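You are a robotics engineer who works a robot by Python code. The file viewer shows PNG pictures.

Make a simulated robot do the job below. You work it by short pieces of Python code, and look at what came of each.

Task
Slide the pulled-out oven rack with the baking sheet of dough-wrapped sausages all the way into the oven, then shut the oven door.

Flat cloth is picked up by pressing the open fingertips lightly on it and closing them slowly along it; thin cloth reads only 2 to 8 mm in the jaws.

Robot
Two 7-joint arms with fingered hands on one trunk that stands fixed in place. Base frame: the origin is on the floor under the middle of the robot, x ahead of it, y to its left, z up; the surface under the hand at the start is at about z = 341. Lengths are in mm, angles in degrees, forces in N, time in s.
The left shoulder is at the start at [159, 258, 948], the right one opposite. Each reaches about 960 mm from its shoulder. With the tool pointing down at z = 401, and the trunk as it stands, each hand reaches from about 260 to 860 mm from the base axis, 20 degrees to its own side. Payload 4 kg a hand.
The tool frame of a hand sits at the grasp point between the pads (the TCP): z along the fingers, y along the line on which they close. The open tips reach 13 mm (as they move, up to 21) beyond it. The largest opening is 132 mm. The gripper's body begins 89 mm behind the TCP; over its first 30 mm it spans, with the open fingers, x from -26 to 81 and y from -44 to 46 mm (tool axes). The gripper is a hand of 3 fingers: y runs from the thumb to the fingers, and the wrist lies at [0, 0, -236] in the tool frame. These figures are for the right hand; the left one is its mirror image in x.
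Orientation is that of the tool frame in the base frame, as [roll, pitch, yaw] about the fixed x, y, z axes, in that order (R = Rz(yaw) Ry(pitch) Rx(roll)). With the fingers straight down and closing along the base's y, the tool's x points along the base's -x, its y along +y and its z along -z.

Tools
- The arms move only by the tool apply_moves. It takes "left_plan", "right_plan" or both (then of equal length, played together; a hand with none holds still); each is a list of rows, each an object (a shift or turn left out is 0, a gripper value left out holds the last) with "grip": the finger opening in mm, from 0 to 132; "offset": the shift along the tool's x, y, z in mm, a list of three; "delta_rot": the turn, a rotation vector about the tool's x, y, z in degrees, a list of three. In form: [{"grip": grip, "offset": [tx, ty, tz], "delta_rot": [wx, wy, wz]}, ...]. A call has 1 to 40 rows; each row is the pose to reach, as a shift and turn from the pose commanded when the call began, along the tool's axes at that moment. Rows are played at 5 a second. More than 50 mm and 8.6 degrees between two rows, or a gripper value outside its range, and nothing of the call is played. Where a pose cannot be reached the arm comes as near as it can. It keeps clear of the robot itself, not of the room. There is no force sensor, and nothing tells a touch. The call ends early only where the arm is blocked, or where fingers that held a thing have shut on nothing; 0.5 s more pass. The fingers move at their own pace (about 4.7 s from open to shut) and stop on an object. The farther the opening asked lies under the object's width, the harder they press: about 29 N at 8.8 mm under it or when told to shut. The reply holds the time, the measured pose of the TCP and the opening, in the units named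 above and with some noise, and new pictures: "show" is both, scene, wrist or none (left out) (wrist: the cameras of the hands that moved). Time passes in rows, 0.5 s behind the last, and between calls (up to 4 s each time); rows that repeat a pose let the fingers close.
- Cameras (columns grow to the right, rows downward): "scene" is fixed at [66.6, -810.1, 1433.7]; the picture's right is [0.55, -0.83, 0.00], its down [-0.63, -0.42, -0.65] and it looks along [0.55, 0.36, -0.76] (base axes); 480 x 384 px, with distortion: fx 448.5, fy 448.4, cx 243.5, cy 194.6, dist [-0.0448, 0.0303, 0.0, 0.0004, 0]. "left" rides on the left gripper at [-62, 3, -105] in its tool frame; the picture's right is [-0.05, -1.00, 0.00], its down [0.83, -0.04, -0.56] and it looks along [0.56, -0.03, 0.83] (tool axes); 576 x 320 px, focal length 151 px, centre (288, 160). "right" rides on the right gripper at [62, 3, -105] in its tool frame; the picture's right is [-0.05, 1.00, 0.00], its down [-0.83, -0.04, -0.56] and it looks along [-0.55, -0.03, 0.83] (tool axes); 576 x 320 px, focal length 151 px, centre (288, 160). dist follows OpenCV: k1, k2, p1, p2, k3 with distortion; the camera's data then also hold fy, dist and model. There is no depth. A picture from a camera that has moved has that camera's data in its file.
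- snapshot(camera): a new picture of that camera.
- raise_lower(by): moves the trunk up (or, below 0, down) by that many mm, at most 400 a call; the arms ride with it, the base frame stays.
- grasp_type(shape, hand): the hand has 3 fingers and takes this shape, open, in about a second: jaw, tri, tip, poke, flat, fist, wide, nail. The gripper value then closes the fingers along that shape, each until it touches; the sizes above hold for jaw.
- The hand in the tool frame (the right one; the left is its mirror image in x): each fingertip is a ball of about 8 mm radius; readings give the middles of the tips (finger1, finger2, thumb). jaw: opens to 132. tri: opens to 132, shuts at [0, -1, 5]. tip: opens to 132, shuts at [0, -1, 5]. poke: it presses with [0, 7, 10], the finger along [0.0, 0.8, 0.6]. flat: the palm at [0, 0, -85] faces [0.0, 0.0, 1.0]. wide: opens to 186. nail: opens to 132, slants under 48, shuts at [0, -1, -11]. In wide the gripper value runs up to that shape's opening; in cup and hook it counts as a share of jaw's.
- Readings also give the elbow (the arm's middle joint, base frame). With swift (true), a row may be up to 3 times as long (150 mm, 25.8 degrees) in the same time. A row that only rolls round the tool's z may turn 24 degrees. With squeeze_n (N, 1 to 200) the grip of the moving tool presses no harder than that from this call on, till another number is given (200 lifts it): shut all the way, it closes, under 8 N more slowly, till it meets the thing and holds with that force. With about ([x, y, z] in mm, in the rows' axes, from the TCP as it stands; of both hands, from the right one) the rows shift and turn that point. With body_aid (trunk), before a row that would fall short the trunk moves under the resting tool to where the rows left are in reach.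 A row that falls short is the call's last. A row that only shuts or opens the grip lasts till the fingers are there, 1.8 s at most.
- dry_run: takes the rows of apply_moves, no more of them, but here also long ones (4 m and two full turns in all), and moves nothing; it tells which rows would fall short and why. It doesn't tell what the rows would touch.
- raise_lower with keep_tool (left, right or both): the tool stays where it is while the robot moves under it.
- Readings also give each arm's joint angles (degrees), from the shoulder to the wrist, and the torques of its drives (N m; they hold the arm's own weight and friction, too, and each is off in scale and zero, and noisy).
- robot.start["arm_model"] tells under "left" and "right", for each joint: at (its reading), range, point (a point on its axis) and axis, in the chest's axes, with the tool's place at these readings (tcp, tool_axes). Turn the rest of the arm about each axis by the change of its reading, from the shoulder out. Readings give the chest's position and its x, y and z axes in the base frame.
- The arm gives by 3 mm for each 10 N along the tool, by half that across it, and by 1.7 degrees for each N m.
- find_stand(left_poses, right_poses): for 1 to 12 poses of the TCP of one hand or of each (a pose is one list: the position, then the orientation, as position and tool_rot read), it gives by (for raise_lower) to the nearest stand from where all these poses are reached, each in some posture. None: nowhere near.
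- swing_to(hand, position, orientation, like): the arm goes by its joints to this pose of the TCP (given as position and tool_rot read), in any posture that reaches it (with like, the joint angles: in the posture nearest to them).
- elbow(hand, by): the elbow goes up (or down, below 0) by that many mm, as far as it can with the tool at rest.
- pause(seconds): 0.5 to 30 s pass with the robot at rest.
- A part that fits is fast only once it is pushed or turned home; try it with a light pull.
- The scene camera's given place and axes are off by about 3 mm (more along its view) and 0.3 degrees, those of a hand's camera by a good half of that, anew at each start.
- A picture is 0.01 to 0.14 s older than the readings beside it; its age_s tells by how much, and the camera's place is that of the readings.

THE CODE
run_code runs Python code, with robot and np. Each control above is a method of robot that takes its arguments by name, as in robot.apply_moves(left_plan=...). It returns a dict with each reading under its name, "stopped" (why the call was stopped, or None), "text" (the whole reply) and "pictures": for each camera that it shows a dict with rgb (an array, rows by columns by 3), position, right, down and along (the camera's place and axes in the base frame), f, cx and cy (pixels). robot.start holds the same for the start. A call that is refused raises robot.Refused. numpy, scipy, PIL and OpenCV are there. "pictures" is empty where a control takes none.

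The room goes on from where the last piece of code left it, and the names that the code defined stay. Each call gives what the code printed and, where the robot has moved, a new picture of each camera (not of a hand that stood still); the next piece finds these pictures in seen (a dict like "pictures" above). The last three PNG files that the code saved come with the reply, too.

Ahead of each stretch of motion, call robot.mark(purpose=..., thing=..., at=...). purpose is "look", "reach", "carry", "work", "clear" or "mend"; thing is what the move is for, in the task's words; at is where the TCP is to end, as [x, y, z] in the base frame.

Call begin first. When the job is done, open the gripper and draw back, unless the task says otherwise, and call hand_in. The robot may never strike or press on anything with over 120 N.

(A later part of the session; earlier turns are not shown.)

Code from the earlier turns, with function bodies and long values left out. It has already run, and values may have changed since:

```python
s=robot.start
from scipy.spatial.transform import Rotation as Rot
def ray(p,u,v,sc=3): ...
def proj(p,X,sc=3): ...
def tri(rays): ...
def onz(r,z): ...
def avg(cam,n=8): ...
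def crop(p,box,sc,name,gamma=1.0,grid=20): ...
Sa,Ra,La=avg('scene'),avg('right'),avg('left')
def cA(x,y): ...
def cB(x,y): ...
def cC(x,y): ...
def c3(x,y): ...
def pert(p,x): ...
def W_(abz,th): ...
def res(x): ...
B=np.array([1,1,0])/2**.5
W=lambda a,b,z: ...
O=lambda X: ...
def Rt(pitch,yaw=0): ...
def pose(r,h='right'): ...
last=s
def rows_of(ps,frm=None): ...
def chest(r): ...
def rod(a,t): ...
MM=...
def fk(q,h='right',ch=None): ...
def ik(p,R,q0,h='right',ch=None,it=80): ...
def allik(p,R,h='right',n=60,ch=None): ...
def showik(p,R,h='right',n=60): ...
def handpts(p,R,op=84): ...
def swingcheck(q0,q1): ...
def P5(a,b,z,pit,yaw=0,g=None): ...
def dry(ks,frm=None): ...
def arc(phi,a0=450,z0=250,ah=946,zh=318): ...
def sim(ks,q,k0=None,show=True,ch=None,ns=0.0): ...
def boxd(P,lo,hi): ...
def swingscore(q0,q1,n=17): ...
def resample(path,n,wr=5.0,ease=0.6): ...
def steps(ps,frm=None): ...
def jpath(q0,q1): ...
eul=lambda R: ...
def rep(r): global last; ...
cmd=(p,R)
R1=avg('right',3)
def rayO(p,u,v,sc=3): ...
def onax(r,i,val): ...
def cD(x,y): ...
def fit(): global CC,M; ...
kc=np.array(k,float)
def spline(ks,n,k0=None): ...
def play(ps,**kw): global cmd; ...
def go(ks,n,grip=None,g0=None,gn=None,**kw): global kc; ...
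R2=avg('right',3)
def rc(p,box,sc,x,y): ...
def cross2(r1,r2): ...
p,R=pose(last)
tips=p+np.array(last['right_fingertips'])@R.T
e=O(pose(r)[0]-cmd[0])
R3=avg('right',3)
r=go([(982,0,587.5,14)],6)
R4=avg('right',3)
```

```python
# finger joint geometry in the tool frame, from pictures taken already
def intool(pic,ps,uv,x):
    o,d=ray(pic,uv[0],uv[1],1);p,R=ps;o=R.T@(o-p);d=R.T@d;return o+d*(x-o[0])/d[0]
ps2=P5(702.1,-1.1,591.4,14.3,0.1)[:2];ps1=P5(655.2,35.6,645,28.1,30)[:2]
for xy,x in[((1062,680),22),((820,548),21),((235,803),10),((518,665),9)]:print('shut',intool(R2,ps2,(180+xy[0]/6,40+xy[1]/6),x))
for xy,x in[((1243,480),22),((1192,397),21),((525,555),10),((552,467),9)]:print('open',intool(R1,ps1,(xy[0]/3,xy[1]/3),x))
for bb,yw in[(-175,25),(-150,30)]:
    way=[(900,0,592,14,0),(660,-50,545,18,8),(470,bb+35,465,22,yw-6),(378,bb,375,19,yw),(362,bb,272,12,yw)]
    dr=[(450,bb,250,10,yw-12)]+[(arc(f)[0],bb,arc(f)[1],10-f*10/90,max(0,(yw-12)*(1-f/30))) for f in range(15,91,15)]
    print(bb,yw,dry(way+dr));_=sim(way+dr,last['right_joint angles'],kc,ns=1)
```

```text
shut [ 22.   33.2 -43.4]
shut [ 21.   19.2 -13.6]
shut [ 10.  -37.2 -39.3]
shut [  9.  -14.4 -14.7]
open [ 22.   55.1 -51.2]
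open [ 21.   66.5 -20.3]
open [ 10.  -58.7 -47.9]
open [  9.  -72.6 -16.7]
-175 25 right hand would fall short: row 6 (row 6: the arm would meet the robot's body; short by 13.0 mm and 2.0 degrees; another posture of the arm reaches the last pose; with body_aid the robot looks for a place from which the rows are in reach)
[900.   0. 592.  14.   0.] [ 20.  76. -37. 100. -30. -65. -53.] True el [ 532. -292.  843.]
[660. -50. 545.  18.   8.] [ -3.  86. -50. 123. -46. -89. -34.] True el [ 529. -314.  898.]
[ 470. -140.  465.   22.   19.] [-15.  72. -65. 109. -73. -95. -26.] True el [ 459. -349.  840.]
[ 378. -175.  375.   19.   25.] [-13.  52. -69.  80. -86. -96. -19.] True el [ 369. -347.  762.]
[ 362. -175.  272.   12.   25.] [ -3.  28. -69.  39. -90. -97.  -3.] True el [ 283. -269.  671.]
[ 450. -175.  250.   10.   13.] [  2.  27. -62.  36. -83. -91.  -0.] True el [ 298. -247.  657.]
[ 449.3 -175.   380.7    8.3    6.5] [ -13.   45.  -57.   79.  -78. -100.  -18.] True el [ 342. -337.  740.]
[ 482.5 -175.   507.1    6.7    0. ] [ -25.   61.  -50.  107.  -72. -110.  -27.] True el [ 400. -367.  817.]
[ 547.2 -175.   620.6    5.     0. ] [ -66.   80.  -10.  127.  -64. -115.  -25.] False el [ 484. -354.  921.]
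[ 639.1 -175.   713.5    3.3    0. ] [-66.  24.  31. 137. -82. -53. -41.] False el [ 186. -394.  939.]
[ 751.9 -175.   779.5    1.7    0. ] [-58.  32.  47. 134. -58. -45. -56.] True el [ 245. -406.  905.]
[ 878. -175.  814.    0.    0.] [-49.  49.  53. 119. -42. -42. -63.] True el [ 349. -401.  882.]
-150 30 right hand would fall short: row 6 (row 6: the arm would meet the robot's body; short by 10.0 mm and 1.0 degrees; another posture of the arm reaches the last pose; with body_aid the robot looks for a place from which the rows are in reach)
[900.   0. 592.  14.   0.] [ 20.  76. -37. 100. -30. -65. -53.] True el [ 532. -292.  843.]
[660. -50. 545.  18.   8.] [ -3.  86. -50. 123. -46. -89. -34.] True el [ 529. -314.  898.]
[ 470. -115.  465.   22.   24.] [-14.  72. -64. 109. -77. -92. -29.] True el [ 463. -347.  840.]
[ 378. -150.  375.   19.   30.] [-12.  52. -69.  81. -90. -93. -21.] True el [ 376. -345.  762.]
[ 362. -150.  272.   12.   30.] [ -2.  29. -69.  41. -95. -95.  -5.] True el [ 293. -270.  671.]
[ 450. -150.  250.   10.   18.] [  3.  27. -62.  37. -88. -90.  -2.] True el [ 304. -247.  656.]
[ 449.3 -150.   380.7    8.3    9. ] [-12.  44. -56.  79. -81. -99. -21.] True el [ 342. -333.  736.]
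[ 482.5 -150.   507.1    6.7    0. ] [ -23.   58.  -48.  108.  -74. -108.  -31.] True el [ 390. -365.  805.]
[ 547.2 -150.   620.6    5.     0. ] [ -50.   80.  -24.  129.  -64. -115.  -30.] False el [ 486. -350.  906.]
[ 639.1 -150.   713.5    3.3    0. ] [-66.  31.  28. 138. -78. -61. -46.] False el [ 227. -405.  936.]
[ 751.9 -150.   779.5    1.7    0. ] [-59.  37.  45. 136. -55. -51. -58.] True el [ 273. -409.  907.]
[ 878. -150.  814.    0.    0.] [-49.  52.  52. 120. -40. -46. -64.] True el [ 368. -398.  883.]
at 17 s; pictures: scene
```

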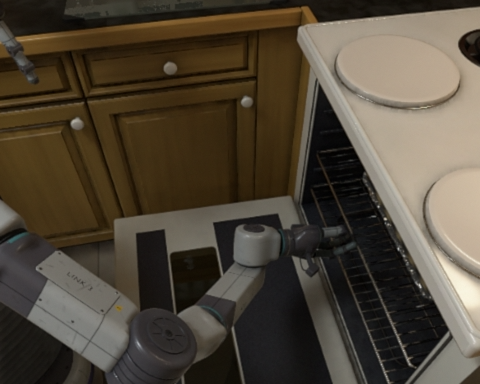

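```python
import itertools
def simq(ks,q,k0,ns=1.0):
    q=np.array(q,float);prev=np.array(k0,float);rg=MM['right']['rg'];out=[];worst=0;cl=1e9
    for k in ks:
        k=np.array((list(k)+[0])[:5],float)
        n=int(max(np.linalg.norm(k[:3]-prev[:3])/15,np.abs(k[3:]-prev[3:]).max()/3))+1
        for t in np.linspace(0,1,n+1)[1:]:
            p,R,_=P5(*(prev+(k-prev)*t)); q=q-ns*((q-rg.mean(1))/(np.ptp(rg,axis=1)/2))**3
            q,ok=ik(p,R,q,it=15);f_=fk(q);worst=max(worst,np.linalg.norm(f_[0]-p));cl=min(cl,boxd(O(f_[2][3]),(-300,-1000,0),(1500,-462,912)))
            out.append(q)
        prev=k
    return np.array(out),worst,cl
for bb,y0,pm,ym in itertools.product((-150,-80,-20),(25,),(0,12,25),(0,15,30)):
    way=[(900,0,592,14,0),(660,bb*.3,545,18,8),(470,bb*.8,465,22,y0-6),(378,bb,375,19,y0),(362,bb,275,14,y0)]
    dr=[(450,bb,250,14,y0-5)]+[(arc(f)[0],bb,arc(f)[1],np.interp(f,[0,40,60,90],[14,pm,pm,0]),np.interp(f,[0,35,60,90],[y0-5,ym,ym,0])) for f in range(15,91,15)]
    Q,w,cl=simq(way+dr,last['right_joint angles'],kc)
    print(bb,y0,pm,ym,'err',round(w,1),'elbow clr',round(cl),'j1min',Q[:,0].min().round(),'j4max',Q[:,3].max().round(),'j6min',Q[:,5].min().round(),dry(way+dr)[:130])
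```

```text
-150 25 0 0 err 12.2 elbow clr 52 j1min -66.0 j4max 137.0 j6min -115.0 every row is in reach
-150 25 0 15 err 21.9 elbow clr 104 j1min -28.0 j4max 135.0 j6min -115.0 every row is in reach
-150 25 0 30 err 4.3 elbow clr 110 j1min -21.0 j4max 131.0 j6min -115.0 every row is in reach
-150 25 12 0 err 19.2 elbow clr 99 j1min -32.0 j4max 144.0 j6min -115.0 every row is in reach
-150 25 12 15 err 1.1 elbow clr 104 j1min -27.0 j4max 140.0 j6min -115.0 every row is in reach
-150 25 12 30 err 0.1 elbow clr 109 j1min -22.0 j4max 133.0 j6min -111.0 every row is in reach
-150 25 25 0 err 64.2 elbow clr 100 j1min -31.0 j4max 144.0 j6min -112.0 right hand would fall short: row 10, 11 (row 10: joint 1, 4 at its end (1 is at the shoulder); short by 99.0 mm and 0.0 degrees; a
-150 25 25 15 err 3.6 elbow clr 105 j1min -26.0 j4max 144.0 j6min -106.0 every row is in reach
-150 25 25 30 err 3.8 elbow clr 110 j1min -22.0 j4max 135.0 j6min -101.0 every row is in reach
-80 25 0 0 err 27.5 elbow clr 107 j1min -34.0 j4max 143.0 j6min -115.0 right hand would fall short: row 6 (row 6: the arm would meet the robot's body; short by 89.0 mm and 4.0 degrees; another posture 
-80 25 0 15 err 3.3 elbow clr 111 j1min -20.0 j4max 140.0 j6min -115.0 right hand would fall short: row 6 (row 6: the arm would meet the robot's body; short by 89.0 mm and 4.0 degrees; another posture 
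-80 25 0 30 err 0.1 elbow clr 116 j1min -15.0 j4max 136.0 j6min -111.0 right hand would fall short: row 6 (row 6: the arm would meet the robot's body; short by 89.0 mm and 4.0 degrees; another posture 
-80 25 12 0 err 41.7 elbow clr 105 j1min -28.0 j4max 144.0 j6min -115.0 right hand would fall short: row 6, 10, 11 (row 6: the arm would meet the robot's body; short by 89.0 mm and 4.0 degrees; another 
-80 25 12 15 err 11.0 elbow clr 110 j1min -22.0 j4max 144.0 j6min -111.0 right hand would fall short: row 6 (row 6: the arm would meet the robot's body; short by 89.0 mm and 4.0 degrees; another posture 
-80 25 12 30 err 0.1 elbow clr 115 j1min -17.0 j4max 139.0 j6min -104.0 right hand would fall short: row 6 (row 6: the arm would meet the robot's body; short by 89.0 mm and 4.0 degrees; another posture 
-80 25 25 0 err 112.3 elbow clr 104 j1min -28.0 j4max 144.0 j6min -111.0 right hand would fall short: row 6, 9, 10, 11, 12 (row 6: the arm would meet the robot's body; short by 89.0 mm and 4.0 degrees; a
-80 25 25 15 err 54.1 elbow clr 110 j1min -22.0 j4max 144.0 j6min -103.0 right hand would fall short: row 6, 10, 11, 12 (row 6: the arm would meet the robot's body; short by 89.0 mm and 4.0 degrees; anot
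-80 25 25 30 err 0.9 elbow clr 115 j1min -17.0 j4max 143.0 j6min -95.0 right hand would fall short: row 6 (row 6: the arm would meet the robot's body; short by 89.0 mm and 4.0 degrees; another posture 
-20 25 0 0 err 6.5 elbow clr 118 j1min -24.0 j4max 143.0 j6min -115.0 right hand would fall short: row 4, 5, 6, 7, 8, 9 (row 4: the arm would meet the robot's body; short by 44.0 mm and 2.0 degrees; a
-20 25 0 15 err 0.1 elbow clr 120 j1min -14.0 j4max 142.0 j6min -111.0 right hand would fall short: row 4, 5, 6 (row 4: the arm would meet the robot's body; short by 44.0 mm and 2.0 degrees; another po
-20 25 0 30 err 0.1 elbow clr 124 j1min -9.0 j4max 138.0 j6min -103.0 right hand would fall short: row 4, 5, 6 (row 4: the arm would meet the robot's body; short by 44.0 mm and 2.0 degrees; another po
-20 25 12 0 err 40.3 elbow clr 113 j1min -27.0 j4max 144.0 j6min -115.0 right hand would fall short: row 4, 5, 6, 7, 8, 9, 10, 11 (row 4: the arm would meet the robot's body; short by 44.0 mm and 2.0 de
-20 25 12 15 err 27.4 elbow clr 117 j1min -16.0 j4max 144.0 j6min -106.0 right hand would fall short: row 4, 5, 6, 10, 11 (row 4: the arm would meet the robot's body; short by 44.0 mm and 2.0 degrees; an
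-20 25 12 30 err 0.1 elbow clr 122 j1min -11.0 j4max 143.0 j6min -97.0 right hand would fall short: row 4, 5, 6 (row 4: the arm would meet the robot's body; short by 44.0 mm and 2.0 degrees; another po
-20 25 25 0 err 118.0 elbow clr 110 j1min -29.0 j4max 144.0 j6min -109.0 right hand would fall short: row 4, 5, 6, 7, 8, 9, 10, 11, 12 (row 4: the arm would meet the robot's body; short by 44.0 mm and 2.
-20 25 25 15 err 91.0 elbow clr 115 j1min -17.0 j4max 144.0 j6min -99.0 right hand would fall short: row 4, 5, 6, 10, 11, 12 (row 4: the arm would meet the robot's body; short by 44.0 mm and 2.0 degrees
-20 25 25 30 err 27.9 elbow clr 121 j1min -12.0 j4max 144.0 j6min -90.0 right hand would fall short: row 4, 5, 6, 10, 11 (row 4: the arm would meet the robot's body; short by 44.0 mm and 2.0 degrees; an
at 17 s; pictures: scene
```

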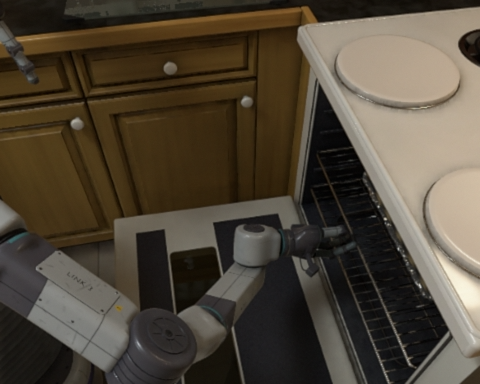

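```python
def fingers(g):
    t=np.clip((g+12)/144,0,1);out=[]
    for x,sg in((12,1),(-12,1),(0,-1)):
        J=np.array([[x,sg*30,-90],[x,sg*(35+22*t),-42-8*t],[x,sg*(17+53*t),-14-5*t+16*t*(1-t)],[x,sg*(2+72*t),3+2*t+34*t*(1-t)]])
        for i,rr in enumerate((12,11,9)):
            for u in np.linspace(0,1,5): out.append(np.r_[J[i]+(J[i+1]-J[i])*u,rr])
    return np.array(out)
way=[(900,0,592,14,0),(660,-50,555,18,8),(470,-128,490,21,19),(372,-160,410,18,25),(355,-160,315,14,25)]
ps,_=spline(way,150)
cl=[(boxd(O(p+fingers(85)[:,:3]@R.T),(398,-380,235),(970,380,342))-fingers(85)[:,3]).min() for p,R in ps];print('door clr',min(cl))
ps,_=spline(way,26);t=robot.dry_run(right_plan=rows_of(ps))['text'].split('\n')[0];print(t,steps(ps),simq(way,last['right_joint angles'],kc)[1:])
if min(cl)>12 and t.startswith('every'):
    robot.mark(purpose='reach',thing='oven door',at=[float(v) for v in W(355,-160,315)])
    r=go(way,26,grip=85,g0=-10,gn=22)
    R5=avg('right',4);crop(R5,(0,0,576,320),3,'a.png',0.6)
    S5=avg('scene',4);crop(S5,(200,100,480,384),4,'b.png',0.6)
```

```text
door clr 19.622275234045436
every row is in reach (np.float64(33.184193980115936), np.float64(1.840597263226191)) (np.float64(0.044482213819037233), np.float64(106.94457906837482))
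steps [33.2  1.8]
t 22.9 stop None abz [ 355.  -160.4  314.9] err [-0.  -0.4 -0.1] pitch 14.3 yaw 25.1 g 82.3
 q [-7.6, 37.0, -69.1, 59.1, -89.6, -97.2, -13.0] el [ 315.2 -306.9  704.8] 
 tq [-7.77, 3.32, -3.5, 1.66, -0.44, -0.6, 0.22] chest [128.7, -0.5, 965.5] tips [[11.9, 50.2, 5.3], [-12.4, 51.3, 5.1], [0.1, -51.8, 4.3]]
["right joints allow a turn about the tool's z of: [180.0, -160.0]"]
at 23 s; pictures: scene, right, a.png, b.png
```

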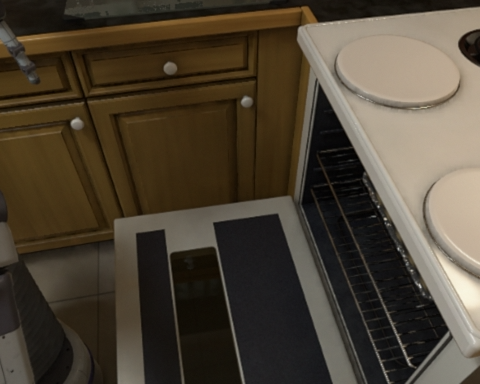

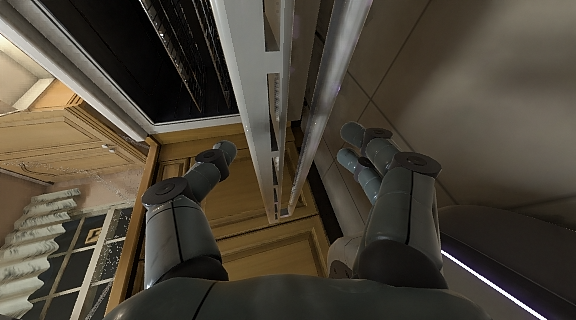

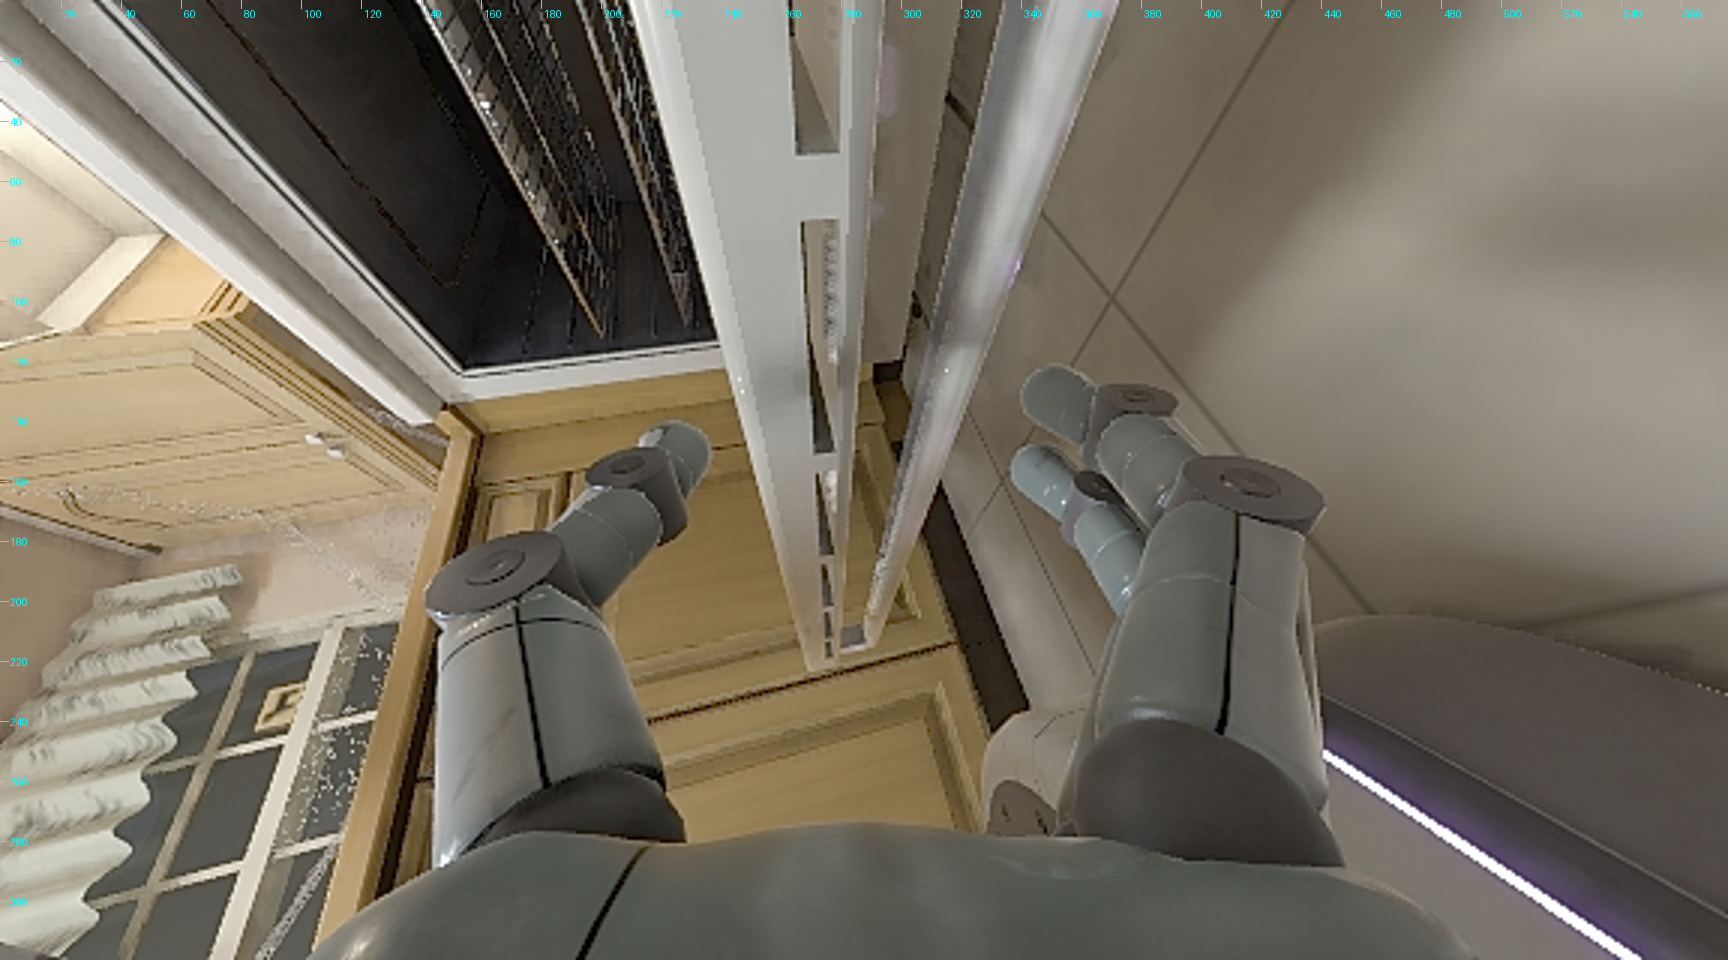

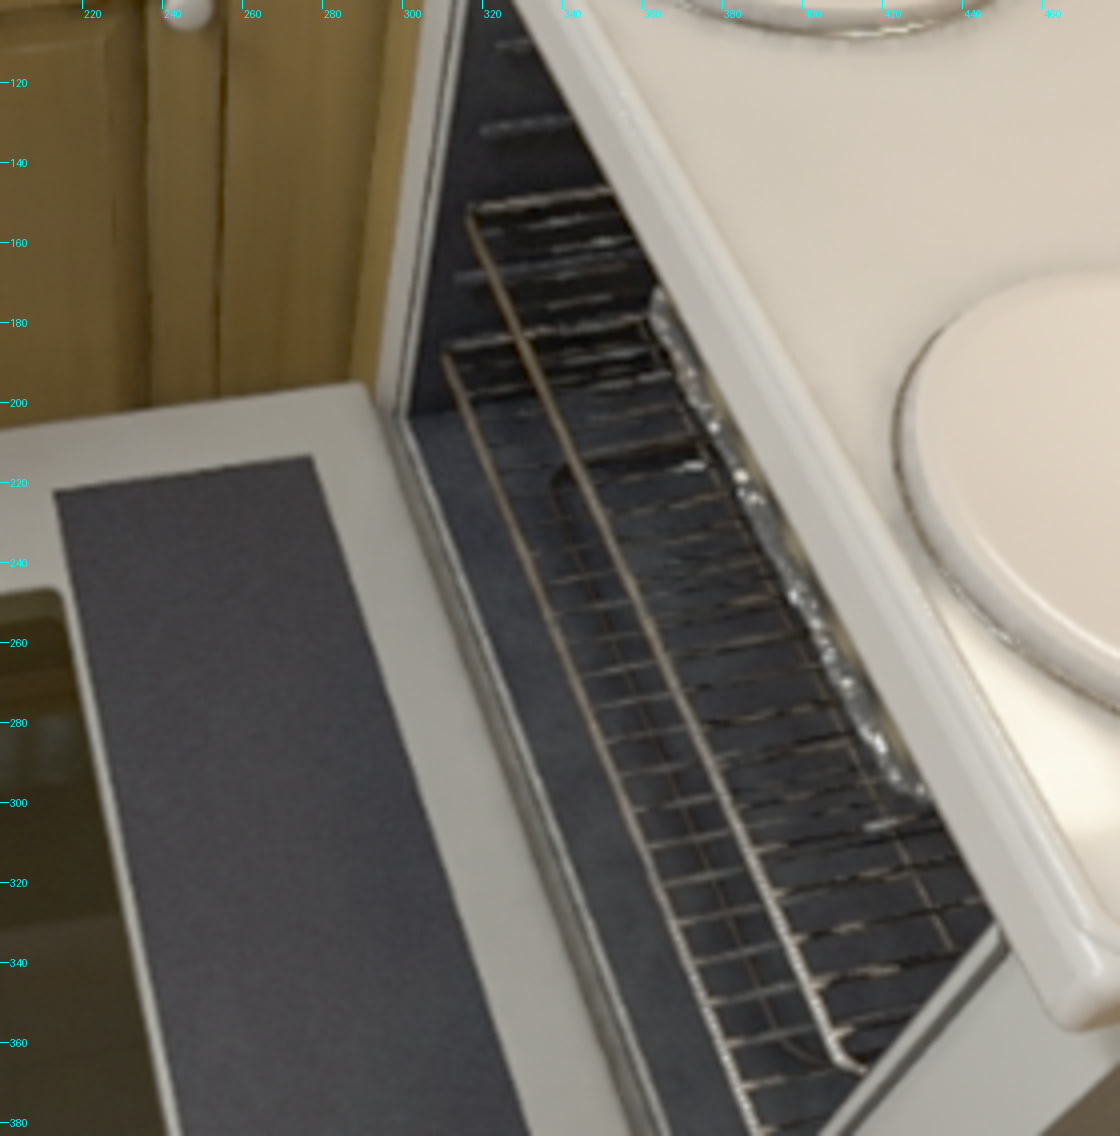

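```python
print('cam',O(R5['position']))
for nm,uv in[('top far',(637,0)),('top edge',(672,20)),('top edge',(722,300)),('top edge',(806,665)),('bot edge',(882,0)),('bot edge',(862,360)),('bot edge',(838,665)),('h top',(997,0)),('h top',(935,300)),('h top',(866,622)),('h bot',(1117,0)),('h bot',(1005,300)),('h bot',(876,642))]:
    r_=rayO(R5,*uv);print(nm,onax(r_,0,398),onax(r_,0,415),onax(r_,0,430))
crop(R5,(250,185,320,235),20,'a.png',0.7)
print('rack',onax(rc(S5,(200,100),4,468,212),2,587),onax(rc(S5,(200,100),4,444,358),2,447),onax(rc(S5,(200,100),4,800,950),2,587),onax(rc(S5,(200,100),4,690,950),2,447))
print('door rear corner',onax(rc(S5,(200,100),4,365,381),2,339),onax(rc(S5,(200,100),4,312,456),2,339))
```

```text
cam [ 287.2 -258.8  336.7]
top far [ 398.  -235.6  345.4] [ 415.  -232.   346.7] [ 430.  -228.9  347.9]
top edge [ 398.  -233.2  340.6] [ 415.  -229.3  341.2] [ 430.  -225.9  341.7]
top edge [ 398.  -179.   343.3] [ 415.  -166.7  344.3] [ 430.  -155.9  345.2]
top edge [398.  349.8 347.4] [415.  443.2 349. ] [430.  525.6 350.5]
bot edge [ 398.  -235.9  303.9] [ 415.  -232.3  298.9] [ 430.  -229.2  294.5]
bot edge [ 398.  -150.5  302.8] [ 415.  -133.8  297.6] [ 430.  -119.2  293. ]
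bot edge [398.  406.6 305.8] [415.  508.7 301. ] [430.  598.9 296.9]
h top [ 398.  -236.   281.6] [ 415.  -232.5  273.1] [ 430.  -229.4  265.7]
h top [ 398.  -171.2  280.8] [ 415.  -157.7  272.2] [ 430.  -145.8  264.6]
h top [398.  206.5 278.7] [415.  277.9 269.8] [430.  340.9 261.9]
h bot [ 398.  -236.2  255.9] [ 415.  -232.7  243.5] [ 430.  -229.7  232.5]
h bot [ 398.  -168.1  256. ] [ 415.  -154.1  243.6] [ 430.  -141.9  232.7]
h bot [398.  317.  258.9] [415.  405.4 247. ] [430.  483.3 236.5]
rack [992.4 300.  587. ] [989.2 291.9 447. ] [ 993.7 -233.8  587. ] [ 993.5 -172.4  447. ]
door rear corner [959.8 370.4 339. ] [898.6 304.2 339. ]
at 23 s; pictures: a.png
```

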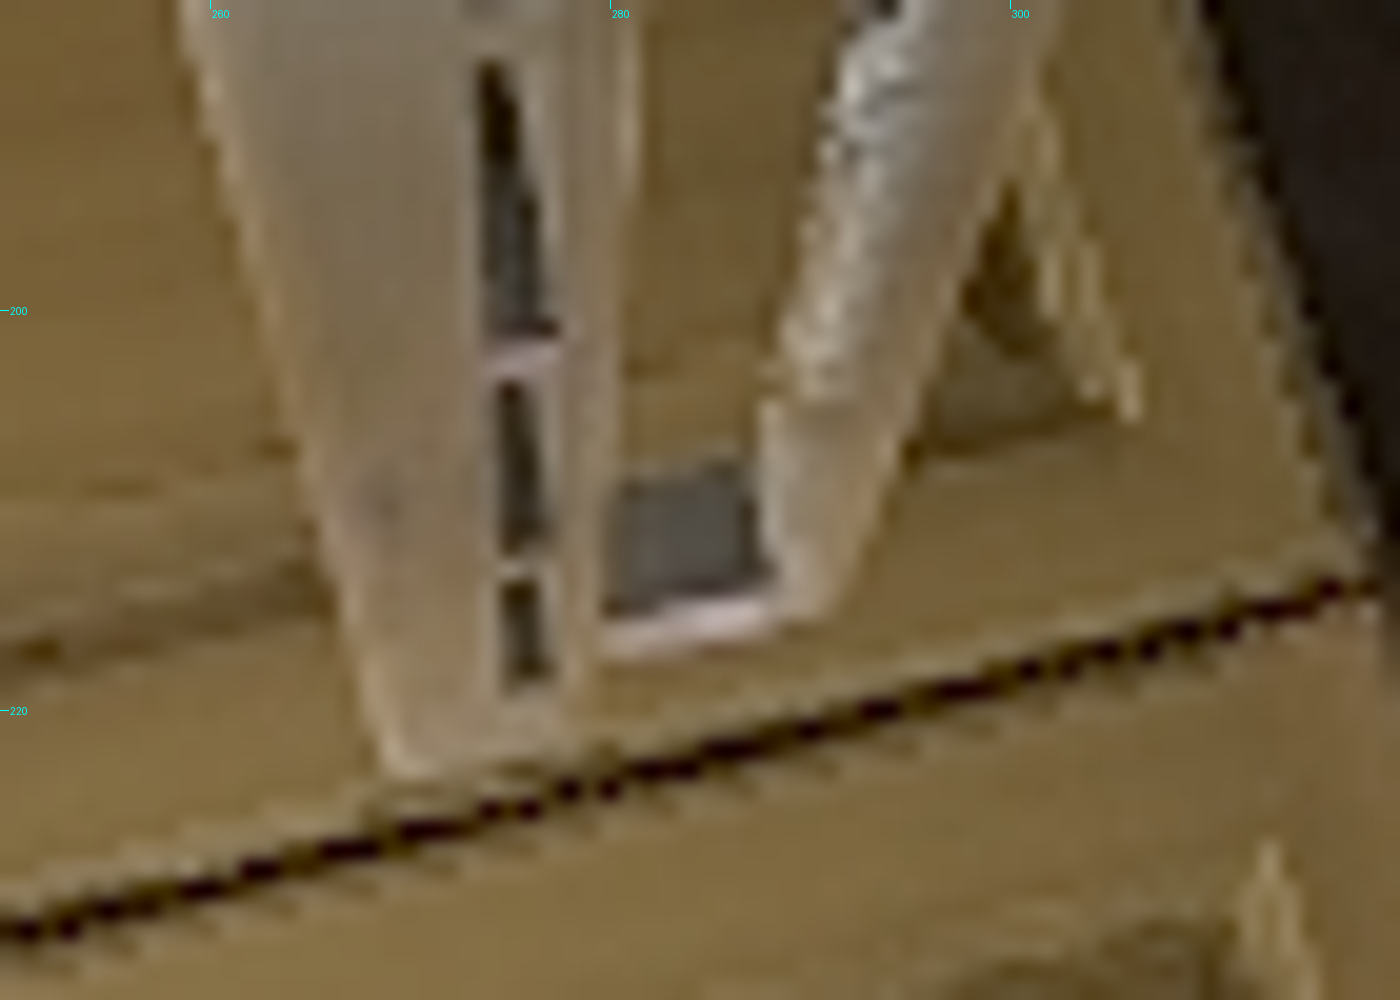

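```python
for nm,xy in[('door top corner',(385,782)),('door bot corner',(585,745)),('post root front',(600,622)),('post root front far',(598,660)),('post root back',(612,480)),('post end front',(770,578)),('post end back',(755,460)),('handle end',(835,600))]:
    r_=rc(R5,(250,185),20,*xy);print(nm,[onax(r_,1,b) for b in(280,310,340,375)],onax(r_,2,303.5))
crop(R5,(200,0,390,150),8,'a.png',0.8)
```

```text
door top corner [array([379.3, 280. , 347. ]), array([384.4, 310. , 347.6]), array([389.6, 340. , 348.1]), array([395.5, 375. , 348.8])] [   -9.9 -1997.4   303.5]
door bot corner [array([377.1, 280. , 313.6]), array([382.1, 310. , 312.3]), array([387.1, 340. , 311.1]), array([393. , 375. , 309.6])] [416.6 516.3 303.5]
post root front [array([395.8, 280. , 306.9]), array([401.8, 310. , 305.3]), array([407.9, 340. , 303.6]), array([414.9, 375. , 301.7])] [408.2 341.7 303.5]
post root front far [array([389.8, 280. , 308.6]), array([395.5, 310. , 307. ]), array([401.3, 340. , 305.5]), array([407.9, 375. , 303.6])] [408.4 377.4 303.5]
post root back [array([418.5, 280. , 299.7]), array([425.9, 310. , 297.7]), array([433.2, 340. , 295.6]), array([441.7, 375. , 293.2])] [405.1 224.8 303.5]
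post end front [array([396. , 280. , 276.9]), array([402.1, 310. , 273.5]), array([408.2, 340. , 270.2]), array([415.2, 375. , 266.3])] [347.6  40.1 303.5]
post end back [array([416.1, 280. , 274.5]), array([423.3, 310. , 271. ]), array([430.5, 340. , 267.6]), array([438.8, 375. , 263.5])] [356.   28.8 303.5]
handle end [array([389.9, 280. , 266.9]), array([395.6, 310. , 263. ]), array([401.3, 340. , 259.1]), array([408. , 375. , 254.6])] [336.   -2.7 303.5]
at 23 s; pictures: a.png
```

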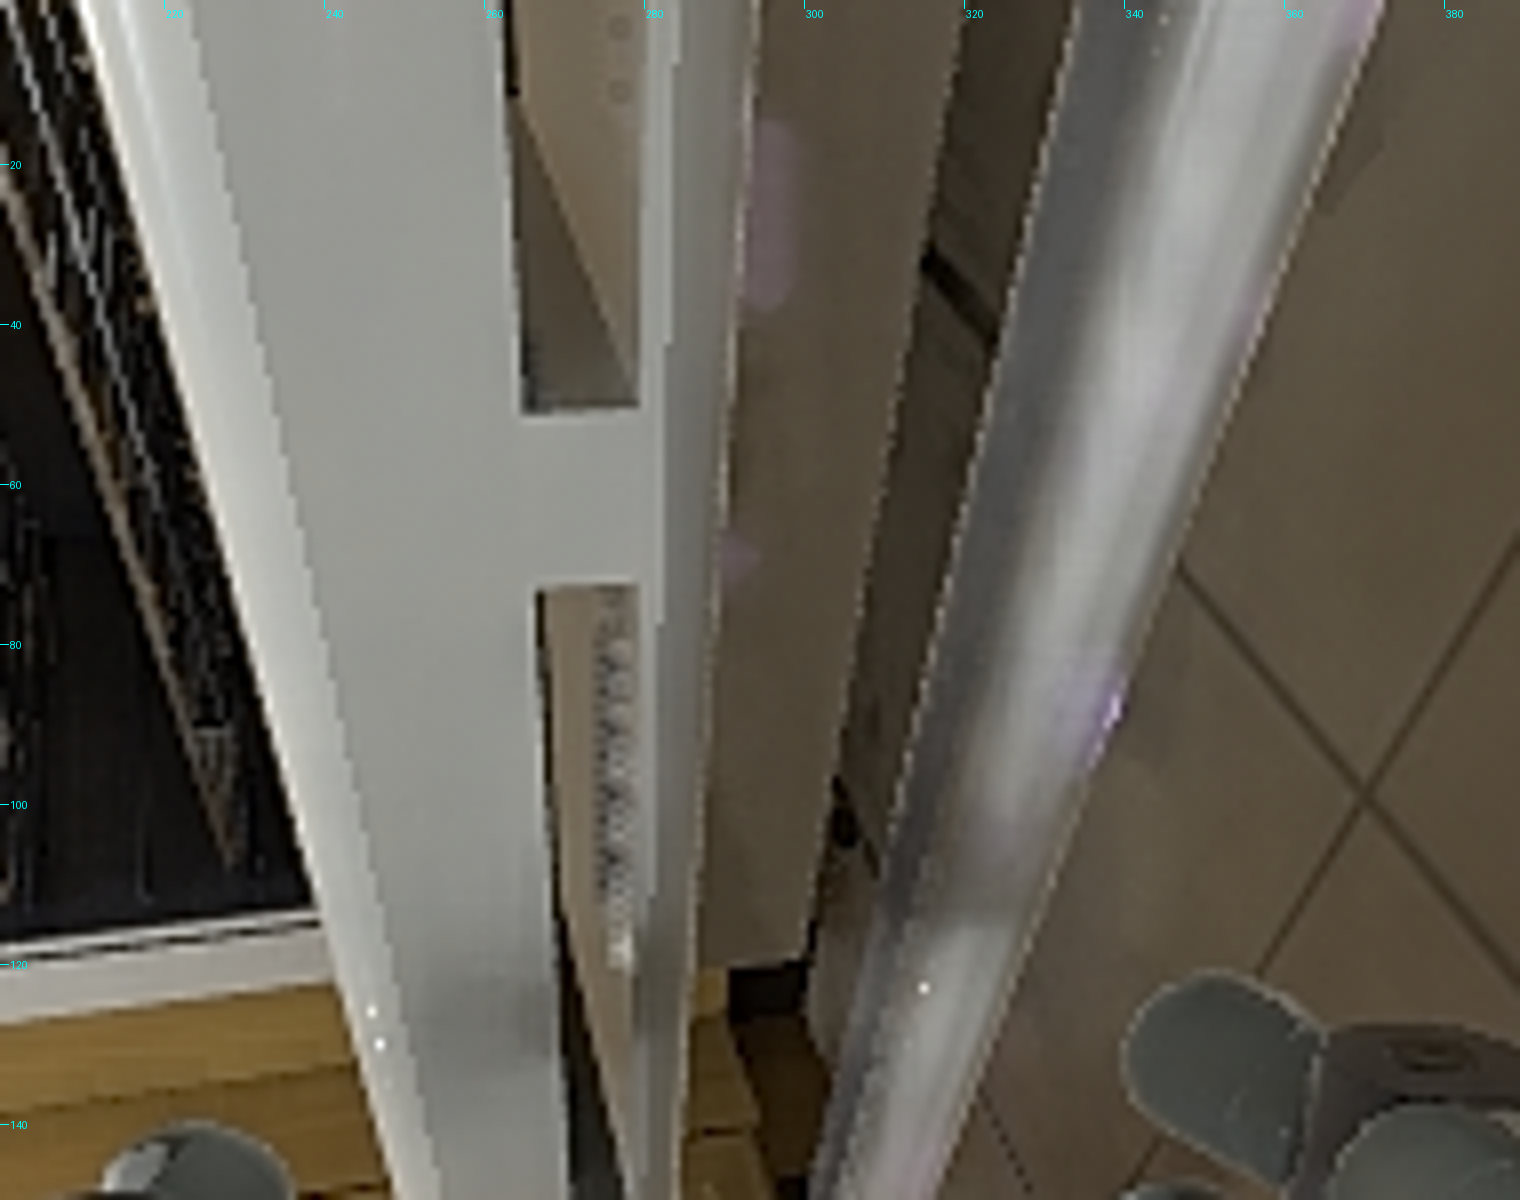

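```python
ps5=pose(last)
for xy,x in[((1251,481),22),((1137,396),21),((494,566),10),((622,467),9)]:print('g82',intool(R5,ps5,(xy[0]/3,xy[1]/3),x))
AH,ZH=947,325
def bar(phi): return arc(phi,416,259,AH,ZH)
FA=np.radians(19);fd=np.array([0,np.sin(FA),np.cos(FA)]);fn=np.array([0,-np.cos(FA),np.sin(FA)])
def hook(phi,b,slope,psi,depth,gap=0):
    R=Rt(slope-19)@Rot.from_rotvec(fn*np.radians(psi)).as_matrix()
    a,z=bar(phi);rb=10+4.5*abs(np.sin(np.radians(phi-slope)))
    c=np.array([0,74,5])-fd*depth+fn*(9.5+rb+gap)
    return W(a,b,z)-R@c,R
def FO():
    out=[]
    for J in([[12,34,-90],[12,55,-51],[12,66.5,-20],[12,74,5]],[[-12,34,-90],[-12,55,-51],[-12,66.5,-20],[-12,74,5]],[[0,-34,-90],[0,-58,-48],[0,-71,-17],[0,-75,4]]):
        J=np.array(J,float);out.append(np.array([np.r_[J[i]+(J[i+1]-J[i])*u,rr] for i,rr in enumerate((12,10.5,8.5)) for u in np.linspace(0,1,6)]))
    return out
FG=FO()
def todoor(P,phi):
    t=np.radians(-phi);da,dz=P[:,0]-AH,P[:,2]-ZH
    return np.stack([AH+da*np.cos(t)+dz*np.sin(t),P[:,1],ZH-da*np.sin(t)+dz*np.cos(t)],1)
DOOR=((396,-378,304),(960,376,345));PALM=np.array([[x,y,-85,0] for x in(-28,28) for y in(-40,-20,0,20,40)]+[[81,y,-92,0] for y in(-20,0,20)],float)
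def clr(p,R,phi):
    d=lambda G,bx,ph=phi:(boxd(todoor(O(p+G[:,:3]@R.T),ph),*bx)-G[:,3]).min()
    return np.array([d(FG[2],DOOR),d(np.r_[FG[0],FG[1]],DOOR),d(PALM,DOOR),d(PALM,((411,-330,259),(421,330,259)))-10,d(FG[0],((411,-330,259),(421,330,259)))-10,d(FG[1],((411,-330,259),(421,330,259)))-10,d(FG[2],((928,-385,880),(1500,385,925)),0)])
def simp(ps,q,ns=1.0):
    q=np.array(q,float);rg=MM['right']['rg'];Q=[];w=0;cl=1e9
    for p,R,*_ in ps:
        q=q-ns*((q-rg.mean(1))/(np.ptp(rg,axis=1)/2))**3;q,ok=ik(p,R,q,it=25);f_=fk(q);w=max(w,np.linalg.norm(f_[0]-p));Q.append(q)
        cl=min(cl,boxd(O(f_[2][[3,5]]),(-300,-1000,0),(1500,-462,912)).min())
    return np.array(Q),w,cl
def plan(b,psi,sm,phis,se=48): return [hook(f,b,np.interp(f,[0,30,60,90],[26,sm,sm+3,se]),psi,np.interp(f,[0,15,50,90],[28,28,38,38])) for f in phis]
for b,psi,sm in itertools.product((-165,-195,-225),(22,32),(26,34)):
    ps=plan(b,psi,sm,np.linspace(0,90,55));Q,w,cl=simp(ps,last['right_joint angles'])
    print(b,psi,sm,'err',round(w,1),'clr',round(cl),'j1',Q[:,0].min().round(),'j4',Q[:,3].max().round(),'j6',Q[:,5].min().round(),robot.dry_run(right_plan=rows_of(ps[::2]))['text'].split('\n')[0][:140])
for f in(0,5,10,15,20,30,45,60,75,90): print(f,clr(*plan(-195,28,30,[f])[0],f))
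```

```text
g82 [ 22.   57.1 -52.1]
g82 [ 21.   57.5 -19.8]
g82 [ 10.  -59.8 -50.5]
g82 [  9.  -53.  -18.5]
-165 22 26 err 56.2 clr 103 j1 -30.0 j4 139.0 j6 -115.0 right hand would fall short: row 17, 18, 20, 21, 22, 23, 24, 25, 26 (row 17: joint 1, 4 at its end (1 is at the shoulder); short by 11.0 mm 
-165 22 34 err 73.1 clr 103 j1 -27.0 j4 141.0 j6 -115.0 right hand would fall short: row 19, 20, 21, 22, 23, 24, 25, 26, 27, 28 (row 19: joint 2 at its end (1 is at the shoulder); short by 8.0 mm 
-165 32 26 err 38.0 clr 108 j1 -22.0 j4 133.0 j6 -115.0 right hand would fall short: row 13, 14, 15, 16, 17, 18, 19, 20, 21, 22, 23, 24, 25, 26, 27, 28 (row 13: joint 1, 5 at its end (1 is at the 
-165 32 34 err 48.9 clr 109 j1 -23.0 j4 134.0 j6 -115.0 right hand would fall short: row 20, 21, 22, 23, 24, 25, 26, 27, 28 (row 20: joint 2 at its end (1 is at the shoulder); short by 17.0 mm and
-195 22 26 err 63.6 clr 100 j1 -39.0 j4 135.0 j6 -115.0 right hand would fall short: row 15, 20, 21, 22, 23, 24, 25, 26, 27, 28 (row 15: joint 1, 5 at its end (1 is at the shoulder); short by 32.0
-195 22 34 err 79.2 clr 101 j1 -29.0 j4 137.0 j6 -115.0 right hand would fall short: row 20, 21, 22, 23, 24, 25, 26, 27, 28 (row 20: joint 2 at its end (1 is at the shoulder); short by 30.0 mm and
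-195 32 26 err 38.0 clr 105 j1 -27.0 j4 129.0 j6 -115.0 right hand would fall short: row 13, 14, 15, 16, 17, 18, 19, 20, 21, 22, 23, 24, 25, 26, 27, 28 (row 13: joint 1, 5 at its end (1 is at the 
-195 32 34 err 49.4 clr 106 j1 -25.0 j4 130.0 j6 -115.0 right hand would fall short: row 21, 22, 23, 24, 25, 26, 27, 28 (row 21: joint 2 at its end (1 is at the shoulder); short by 33.0 mm and 1.0
-225 22 26 err 64.8 clr 97 j1 -52.0 j4 131.0 j6 -115.0 right hand would fall short: row 14, 15, 16, 17, 18, 19, 20, 21, 22, 23, 24, 25, 26, 27, 28 (row 14: joint 1, 5 at its end (1 is at the shou
-225 22 34 err 79.4 clr 98 j1 -31.0 j4 133.0 j6 -115.0 right hand would fall short: row 11, 12, 13, 14, 15, 16, 17, 18, 19, 20, 21, 22, 23, 24, 25, 26, 27, 28 (row 11: joint 6 at its end (1 is at
-225 32 26 err 33.5 clr 102 j1 -39.0 j4 124.0 j6 -115.0 right hand would fall short: row 13, 14, 15, 16, 17, 18, 19, 20, 21, 22, 23, 24, 25, 26, 27, 28 (row 13: joint 1, 5 at its end (1 is at the 
-225 32 34 err 42.7 clr 103 j1 -27.0 j4 126.0 j6 -115.0 right hand would fall short: row 21, 22, 23, 24, 25, 26, 27, 28 (row 21: joint 2 at its end (1 is at the shoulder); short by 10.0 mm and 0.0
0 [  0.7  37.7   5.   19.3  -0.5  -0.2 686.5]
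5 [  2.4  40.5   8.7  19.1  -0.4  -0.1 655.2]
10 [  4.6  43.2  12.3  19.   -0.4  -0.1 622.5]
15 [  8.2  45.8  15.8  18.9  -0.4  -0.  588.5]
20 [ 10.   47.8  18.   17.5  -0.3   0.1 552.9]
30 [ 15.1  51.4  22.6  15.   -0.4  -0.1 478.1]
45 [ 24.6  47.6  31.   11.4  -0.3  -0.  361. ]
60 [ 37.2  37.9  41.3  10.9  -0.5  -0.2 239.9]
75 [ 47.3  32.5  47.3  11.5  -0.5  -0.2 104.4]
90 [58.  27.  53.1 12.1 -0.6 -0.3  9. ]
at 23 s; pictures: scene
```

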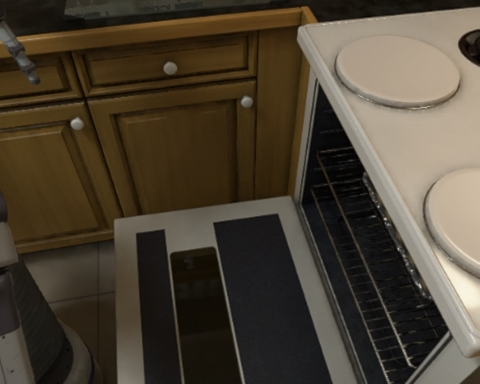

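```python
import time
def hookR(pitch,yaw,rf=1.0):
    R=Rt(pitch,yaw);zb,yb,xb=R[:,2]@B,R[:,1]@B,R[:,0]@B
    from scipy.optimize import brentq
    rho=brentq(lambda r:yb*np.cos(r)-xb*np.sin(r)-zb*np.tan(FA),-1.2,1.2)
    return R@Rot.from_euler('z',rho*rf).as_matrix()
def hook2(phi,b,pitch,yaw,depth,rf=1.0,gap=0):
    R=hookR(pitch,yaw,rf);a,z=bar(phi);n=O(R@fn);sl=np.degrees(np.arctan2(n[0],n[2]));rb=10+4.5*abs(np.sin(np.radians(phi-sl)))
    return W(a,b,z)-R@(np.array([0,74,5])-fd*depth+fn*(9.5+rb+gap)),R
# feasibility map: best joint margin over the elbow circle, posture family of the present arm
def margins(p,R):
    out=[]
    for seed in([-40,30,10,130,-80,-70,-30],[-30,55,-20,130,-70,-90,-30],[-10,80,-50,130,-60,-100,-30],[10,105,-60,130,-60,-90,-20],[10,130,-60,130,-50,-80,0]):
        q,ok=ik(p,R,seed,it=30)
        if ok: out.append(q)
    return out
for b,pi,yw in[(-150,14,30),(-150,5,40),(-150,20,40),(-100,14,40)]:
    print(b,pi,yw)
    ps=[hook2(f,b,pi,yw,28) for f in np.linspace(0,90,55)];Q,w,cl=simp(ps,last['right_joint angles'])
    for i in range(0,55,6):print('  ',i*90//54,Q[i].round(0),O(fk(Q[i])[2][3]).round(0),O(fk(Q[i])[2][5]).round(0),np.linalg.norm(fk(Q[i])[0]-ps[i][0]).round())
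    print(robot.dry_run(right_plan=rows_of(ps[::2]))['text'].split('\n')[0][:190])
```

```text
-150 14 30
   0 [ -1.  43. -69.  57. -91. -89.  10.] [ 360. -302.  707.] [ 245. -265.  353.] 0.0
   10 [ -9.  57. -67.  82. -89. -93.   1.] [ 406. -342.  774.] [ 242. -265.  447.] 0.0
   20 [-16.  72. -67. 101. -86. -99.  -4.] [ 458. -351.  842.] [ 255. -265.  540.] 0.0
   30 [ -20.   88.  -68.  117.  -83. -106.   -4.] [ 520. -325.  914.] [ 285. -265.  629.] 0.0
   40 [ -21.  108.  -73.  130.  -77. -113.    5.] [ 575. -260.  993.] [ 329. -265.  712.] 0.0
   50 [ -16.  130.  -81.  137.  -72. -114.   21.] [ 590. -174. 1084.] [ 385. -265.  785.] 0.0
   60 [  -8.  147.  -87.  137.  -69. -104.   39.] [ 553. -111. 1167.] [ 450. -266.  842.] 6.0
   70 [ 36. 147. -87. 129. -84. -61.  44.] [ 416. -249. 1213.] [ 527. -251.  856.] 54.0
   80 [  61.  147.  -77.  117. -101.  -30.   56.] [ 342. -321. 1175.] [ 619. -265.  930.] 1.0
   90 [  51.  139.  -66.  101. -105.  -28.   68.] [ 410. -304. 1169.] [ 710. -265.  949.] 0.0
right hand would fall short: row 19, 20, 21, 22, 23, 24, 25, 26, 27, 28 (row 19: joint 2 at its end (1 is at the shoulder); short by 3.0 mm and 0.0 degrees; another posture of the arm reache
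-150 5 40
   0 [   3.   38.  -71.   41. -100.  -97.   20.] [ 348. -277.  682.] [ 259. -302.  320.] 0.0
   10 [ -5.  55. -71.  71. -98. -99.   8.] [ 403. -331.  756.] [ 256. -302.  413.] 0.0
   20 [ -11.   70.  -70.   92.  -97. -103.    1.] [ 456. -346.  828.] [ 270. -302.  506.] 0.0
   30 [ -15.   86.  -71.  108.  -93. -108.   -0.] [ 512. -329.  902.] [ 299. -302.  596.] 0.0
   40 [ -16.  104.  -74.  120.  -88. -115.    5.] [ 562. -280.  979.] [ 342. -302.  678.] 0.0
   50 [  -7.  122.  -84.  127.  -84. -115.   18.] [ 573. -225. 1073.] [ 399. -302.  751.] 0.0
   60 [  -2.  138.  -87.  128.  -78. -110.   35.] [ 553. -165. 1150.] [ 468. -302.  813.] 0.0
   70 [   4.  147.  -85.  122.  -75. -100.   49.] [ 521. -144. 1193.] [ 544. -303.  856.] 7.0
   80 [ 20. 147. -79. 110. -81. -79.  57.] [ 473. -191. 1214.] [ 632. -302.  894.] 2.0
   90 [ 16. 142. -71.  94. -80. -71.  67.] [ 499. -193. 1193.] [ 724. -302.  915.] 0.0
every row is in reach
-150 20 40
   0 [  1.  49. -72.  60. -96. -82.  23.] [ 392. -310.  726.] [ 280. -293.  370.] 0.0
   10 [ -6.  64. -71.  84. -92. -86.  14.] [ 439. -340.  797.] [ 277. -293.  463.] 0.0
   20 [-12.  79. -72. 102. -89. -91.  10.] [ 490. -339.  869.] [ 290. -293.  556.] 0.0
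   30 [-15.  96. -74. 117. -86. -98.  12.] [ 542. -306.  946.] [ 320. -293.  645.] 0.0
   40 [ -15.  115.  -79.  127.  -83. -104.   21.] [ 579. -241. 1029.] [ 364. -293.  728.] 0.0
   50 [ -12.  134.  -84.  132.  -81. -104.   37.] [ 579. -161. 1115.] [ 422. -293.  802.] 0.0
   60 [ -3. 147. -87. 130. -80. -96.  54.] [ 541. -124. 1179.] [ 482. -295.  852.] 16.0
   70 [ 35. 147. -83. 122. -99. -58.  68.] [ 420. -244. 1214.] [ 566. -282.  872.] 50.0
   80 [  51.  147.  -72.  109. -118.  -38.   88.] [ 375. -290. 1197.] [ 655. -293.  948.] 0.0
   90 [  40.  139.  -62.   92. -121.  -39.   99.] [ 441. -270. 1184.] [ 745. -293.  967.] 0.0
right hand would fall short: row 19, 20, 21, 22, 23, 24, 25, 26, 27, 28 (row 19: joint 2 at its end (1 is at the shoulder); short by 20.0 mm and 0.0 degrees; another posture of the arm reach
-100 14 40
   0 [  4.  45. -72.  59. -97. -85.  16.] [ 382. -293.  705.] [ 271. -248.  350.] 0.0
   10 [ -3.  59. -71.  83. -94. -88.   6.] [ 427. -331.  772.] [ 268. -248.  444.] 0.0
   20 [ -8.  74. -70. 103. -92. -92.   1.] [ 476. -340.  843.] [ 281. -248.  537.] 0.0
   30 [-12.  91. -71. 118. -88. -98.   1.] [ 529. -317.  922.] [ 310. -248.  626.] 0.0
   40 [ -12.  110.  -75.  130.  -84. -103.    9.] [ 572. -259. 1013.] [ 355. -248.  709.] 0.0
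   50 [  -7.  132.  -80.  136.  -79. -104.   25.] [ 573. -180. 1113.] [ 412. -248.  782.] 0.0
   60 [  3. 147. -83. 135. -78. -93.  42.] [ 523. -141. 1192.] [ 476. -248.  837.] 9.0
   70 [ 46. 147. -82. 127. -95. -51.  55.] [ 385. -279. 1203.] [ 559. -239.  875.] 25.0
   80 [  51.  145.  -71.  114. -103.  -39.   69.] [ 384. -293. 1192.] [ 645. -248.  928.] 0.0
   90 [  41.  138.  -60.   97. -107.  -37.   81.] [ 443. -275. 1179.] [ 736. -248.  947.] 0.0
right hand would fall short: row 19, 20, 21, 22, 23, 24, 25, 26, 27 (row 19: joint 2 at its end (1 is at the shoulder); short by 4.0 mm and 0.0 degrees; another posture of the arm reaches th
at 23 s; pictures: scene
```

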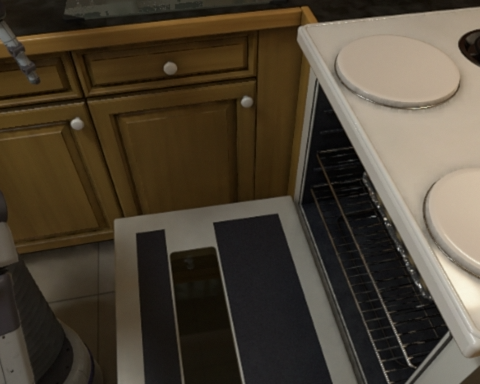

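```python
CH0=chest(s)
def chguess(up,bow):
    R=Rot.from_euler('y',bow,degrees=True).as_matrix();return np.array([276*np.sin(np.radians(bow)),-2,965.5+up]),R
for up,bow in[(100,27.5),(100,15),(160,27.5),(160,15),(160,0)]:
  for b,pi,yw in[(-160,14,22),(-160,24,22)]:
    CH=CH0;q=simp([hook2(0,b,14,yw,28)]*3,last['right_joint angles'])[0][-1]
    CH=chguess(up,bow);fs=np.linspace(3+up/9.3,90,45)
    ps=[hook2(f,b,np.interp(f,[20,50,70,90],[14,pi,pi,30]),yw,30) for f in fs];Q,w,cl=simp(ps,q)
    print(up,bow,b,pi,yw,'err',round(w,1),'clr',round(cl),'min',Q.min(0).round(),'max',Q.max(0).round())
CH=CH0
for yw,rf,dp in[(22,1,25),(22,0.7,25),(18,1,25),(18,0.7,28)]:
    p,R=hook2(0,-165,12,yw,dp,rf);print(yw,rf,dp,O(p),clr(p,R,0),clr(*hook2(0,-165,12,yw,dp,rf,4),0),robot.dry_run(right_plan=rows_of([(p-[0,0,5],R)]))['text'].split('\n')[0][:100])
ps=[hook2(f,-160,np.interp(f,[20,50,70,90],[14,22,24,30]),20,30) for f in np.linspace(20,90,8)]
print(robot.find_stand(right_poses=[list(map(float,p))+eul(R) for p,R in ps])['text'])
```

```text
100 27.5 -160 14 22 err 3.4 clr 109 min [ -22.   45.  -75.   67.  -85. -109.   -8.] max [ 12. 147. -61. 132. -55. -40.  69.]
100 27.5 -160 24 22 err 4.7 clr 109 min [ -22.   45.  -77.   67.  -85. -101.   -7.] max [ 17. 147. -62. 134. -58. -37.  68.]
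100 15 -160 14 22 err 0.1 clr 83 min [ -25.   47.  -71.   69.  -82. -100.  -11.] max [ -7. 147. -55. 131. -54. -36.  71.]
100 15 -160 24 22 err 0.4 clr 84 min [-25.  47. -71.  69. -82. -93. -10.] max [ -3. 147. -54. 134. -56. -33.  70.]
160 27.5 -160 14 22 err 0.0 clr 120 min [ -20.   46.  -69.   67.  -85. -102.   -6.] max [ -5. 144. -60. 124. -54. -50.  65.]
160 27.5 -160 24 22 err 0.0 clr 121 min [-19.  46. -70.  67. -85. -94.  -5.] max [ -4. 144. -61. 127. -56. -49.  64.]
160 15 -160 14 22 err 0.1 clr 97 min [-22.  47. -67.  69. -82. -94.  -9.] max [ -9. 137. -51. 123. -53. -35.  59.]
160 15 -160 24 22 err 0.1 clr 97 min [-22.  47. -67.  69. -82. -88.  -8.] max [ -7. 137. -51. 126. -54. -33.  58.]
160 0 -160 14 22 err 0.0 clr 68 min [-26.  48. -69.  69. -80. -85. -12.] max [ -8. 123. -38. 120. -51.  -8.  42.]
160 0 -160 24 22 err 0.0 clr 68 min [-25.  48. -69.  69. -79. -82. -11.] max [ -3. 125. -40. 123. -50.  -6.  39.]
22 1 25 [ 438.6 -166.5  299.6] [  2.7  33.5   9.3  32.1  -0.3  -0.2 681.7] [  0.2  37.4  11.5  32.3   3.7   3.8 685.7] every row is in reach
22 0.7 25 [ 437.6 -163.7  300.3] [  4.3  32.8   9.2  34.8  -1.2   0.4 682.4] [  2.1  36.7  11.4  34.4   2.8   4.4 686.3] every row is in reach
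18 1 25 [ 437.9 -166.2  300.1] [  4.4  34.7  16.8  39.8  -0.4  -0.2 682.4] [  2.5  38.6  19.   39.9   3.6   3.8 686.3] every row is in reach
18 0.7 28 [ 439.7 -163.   298.9] [  3.3  33.4  14.3  38.9  -1.    0.4 682.3] [  1.2  37.3  16.4  38.6   2.9   4.4 686.3] every row is in reach
by: 0.0
at 23 s; pictures: scene
```

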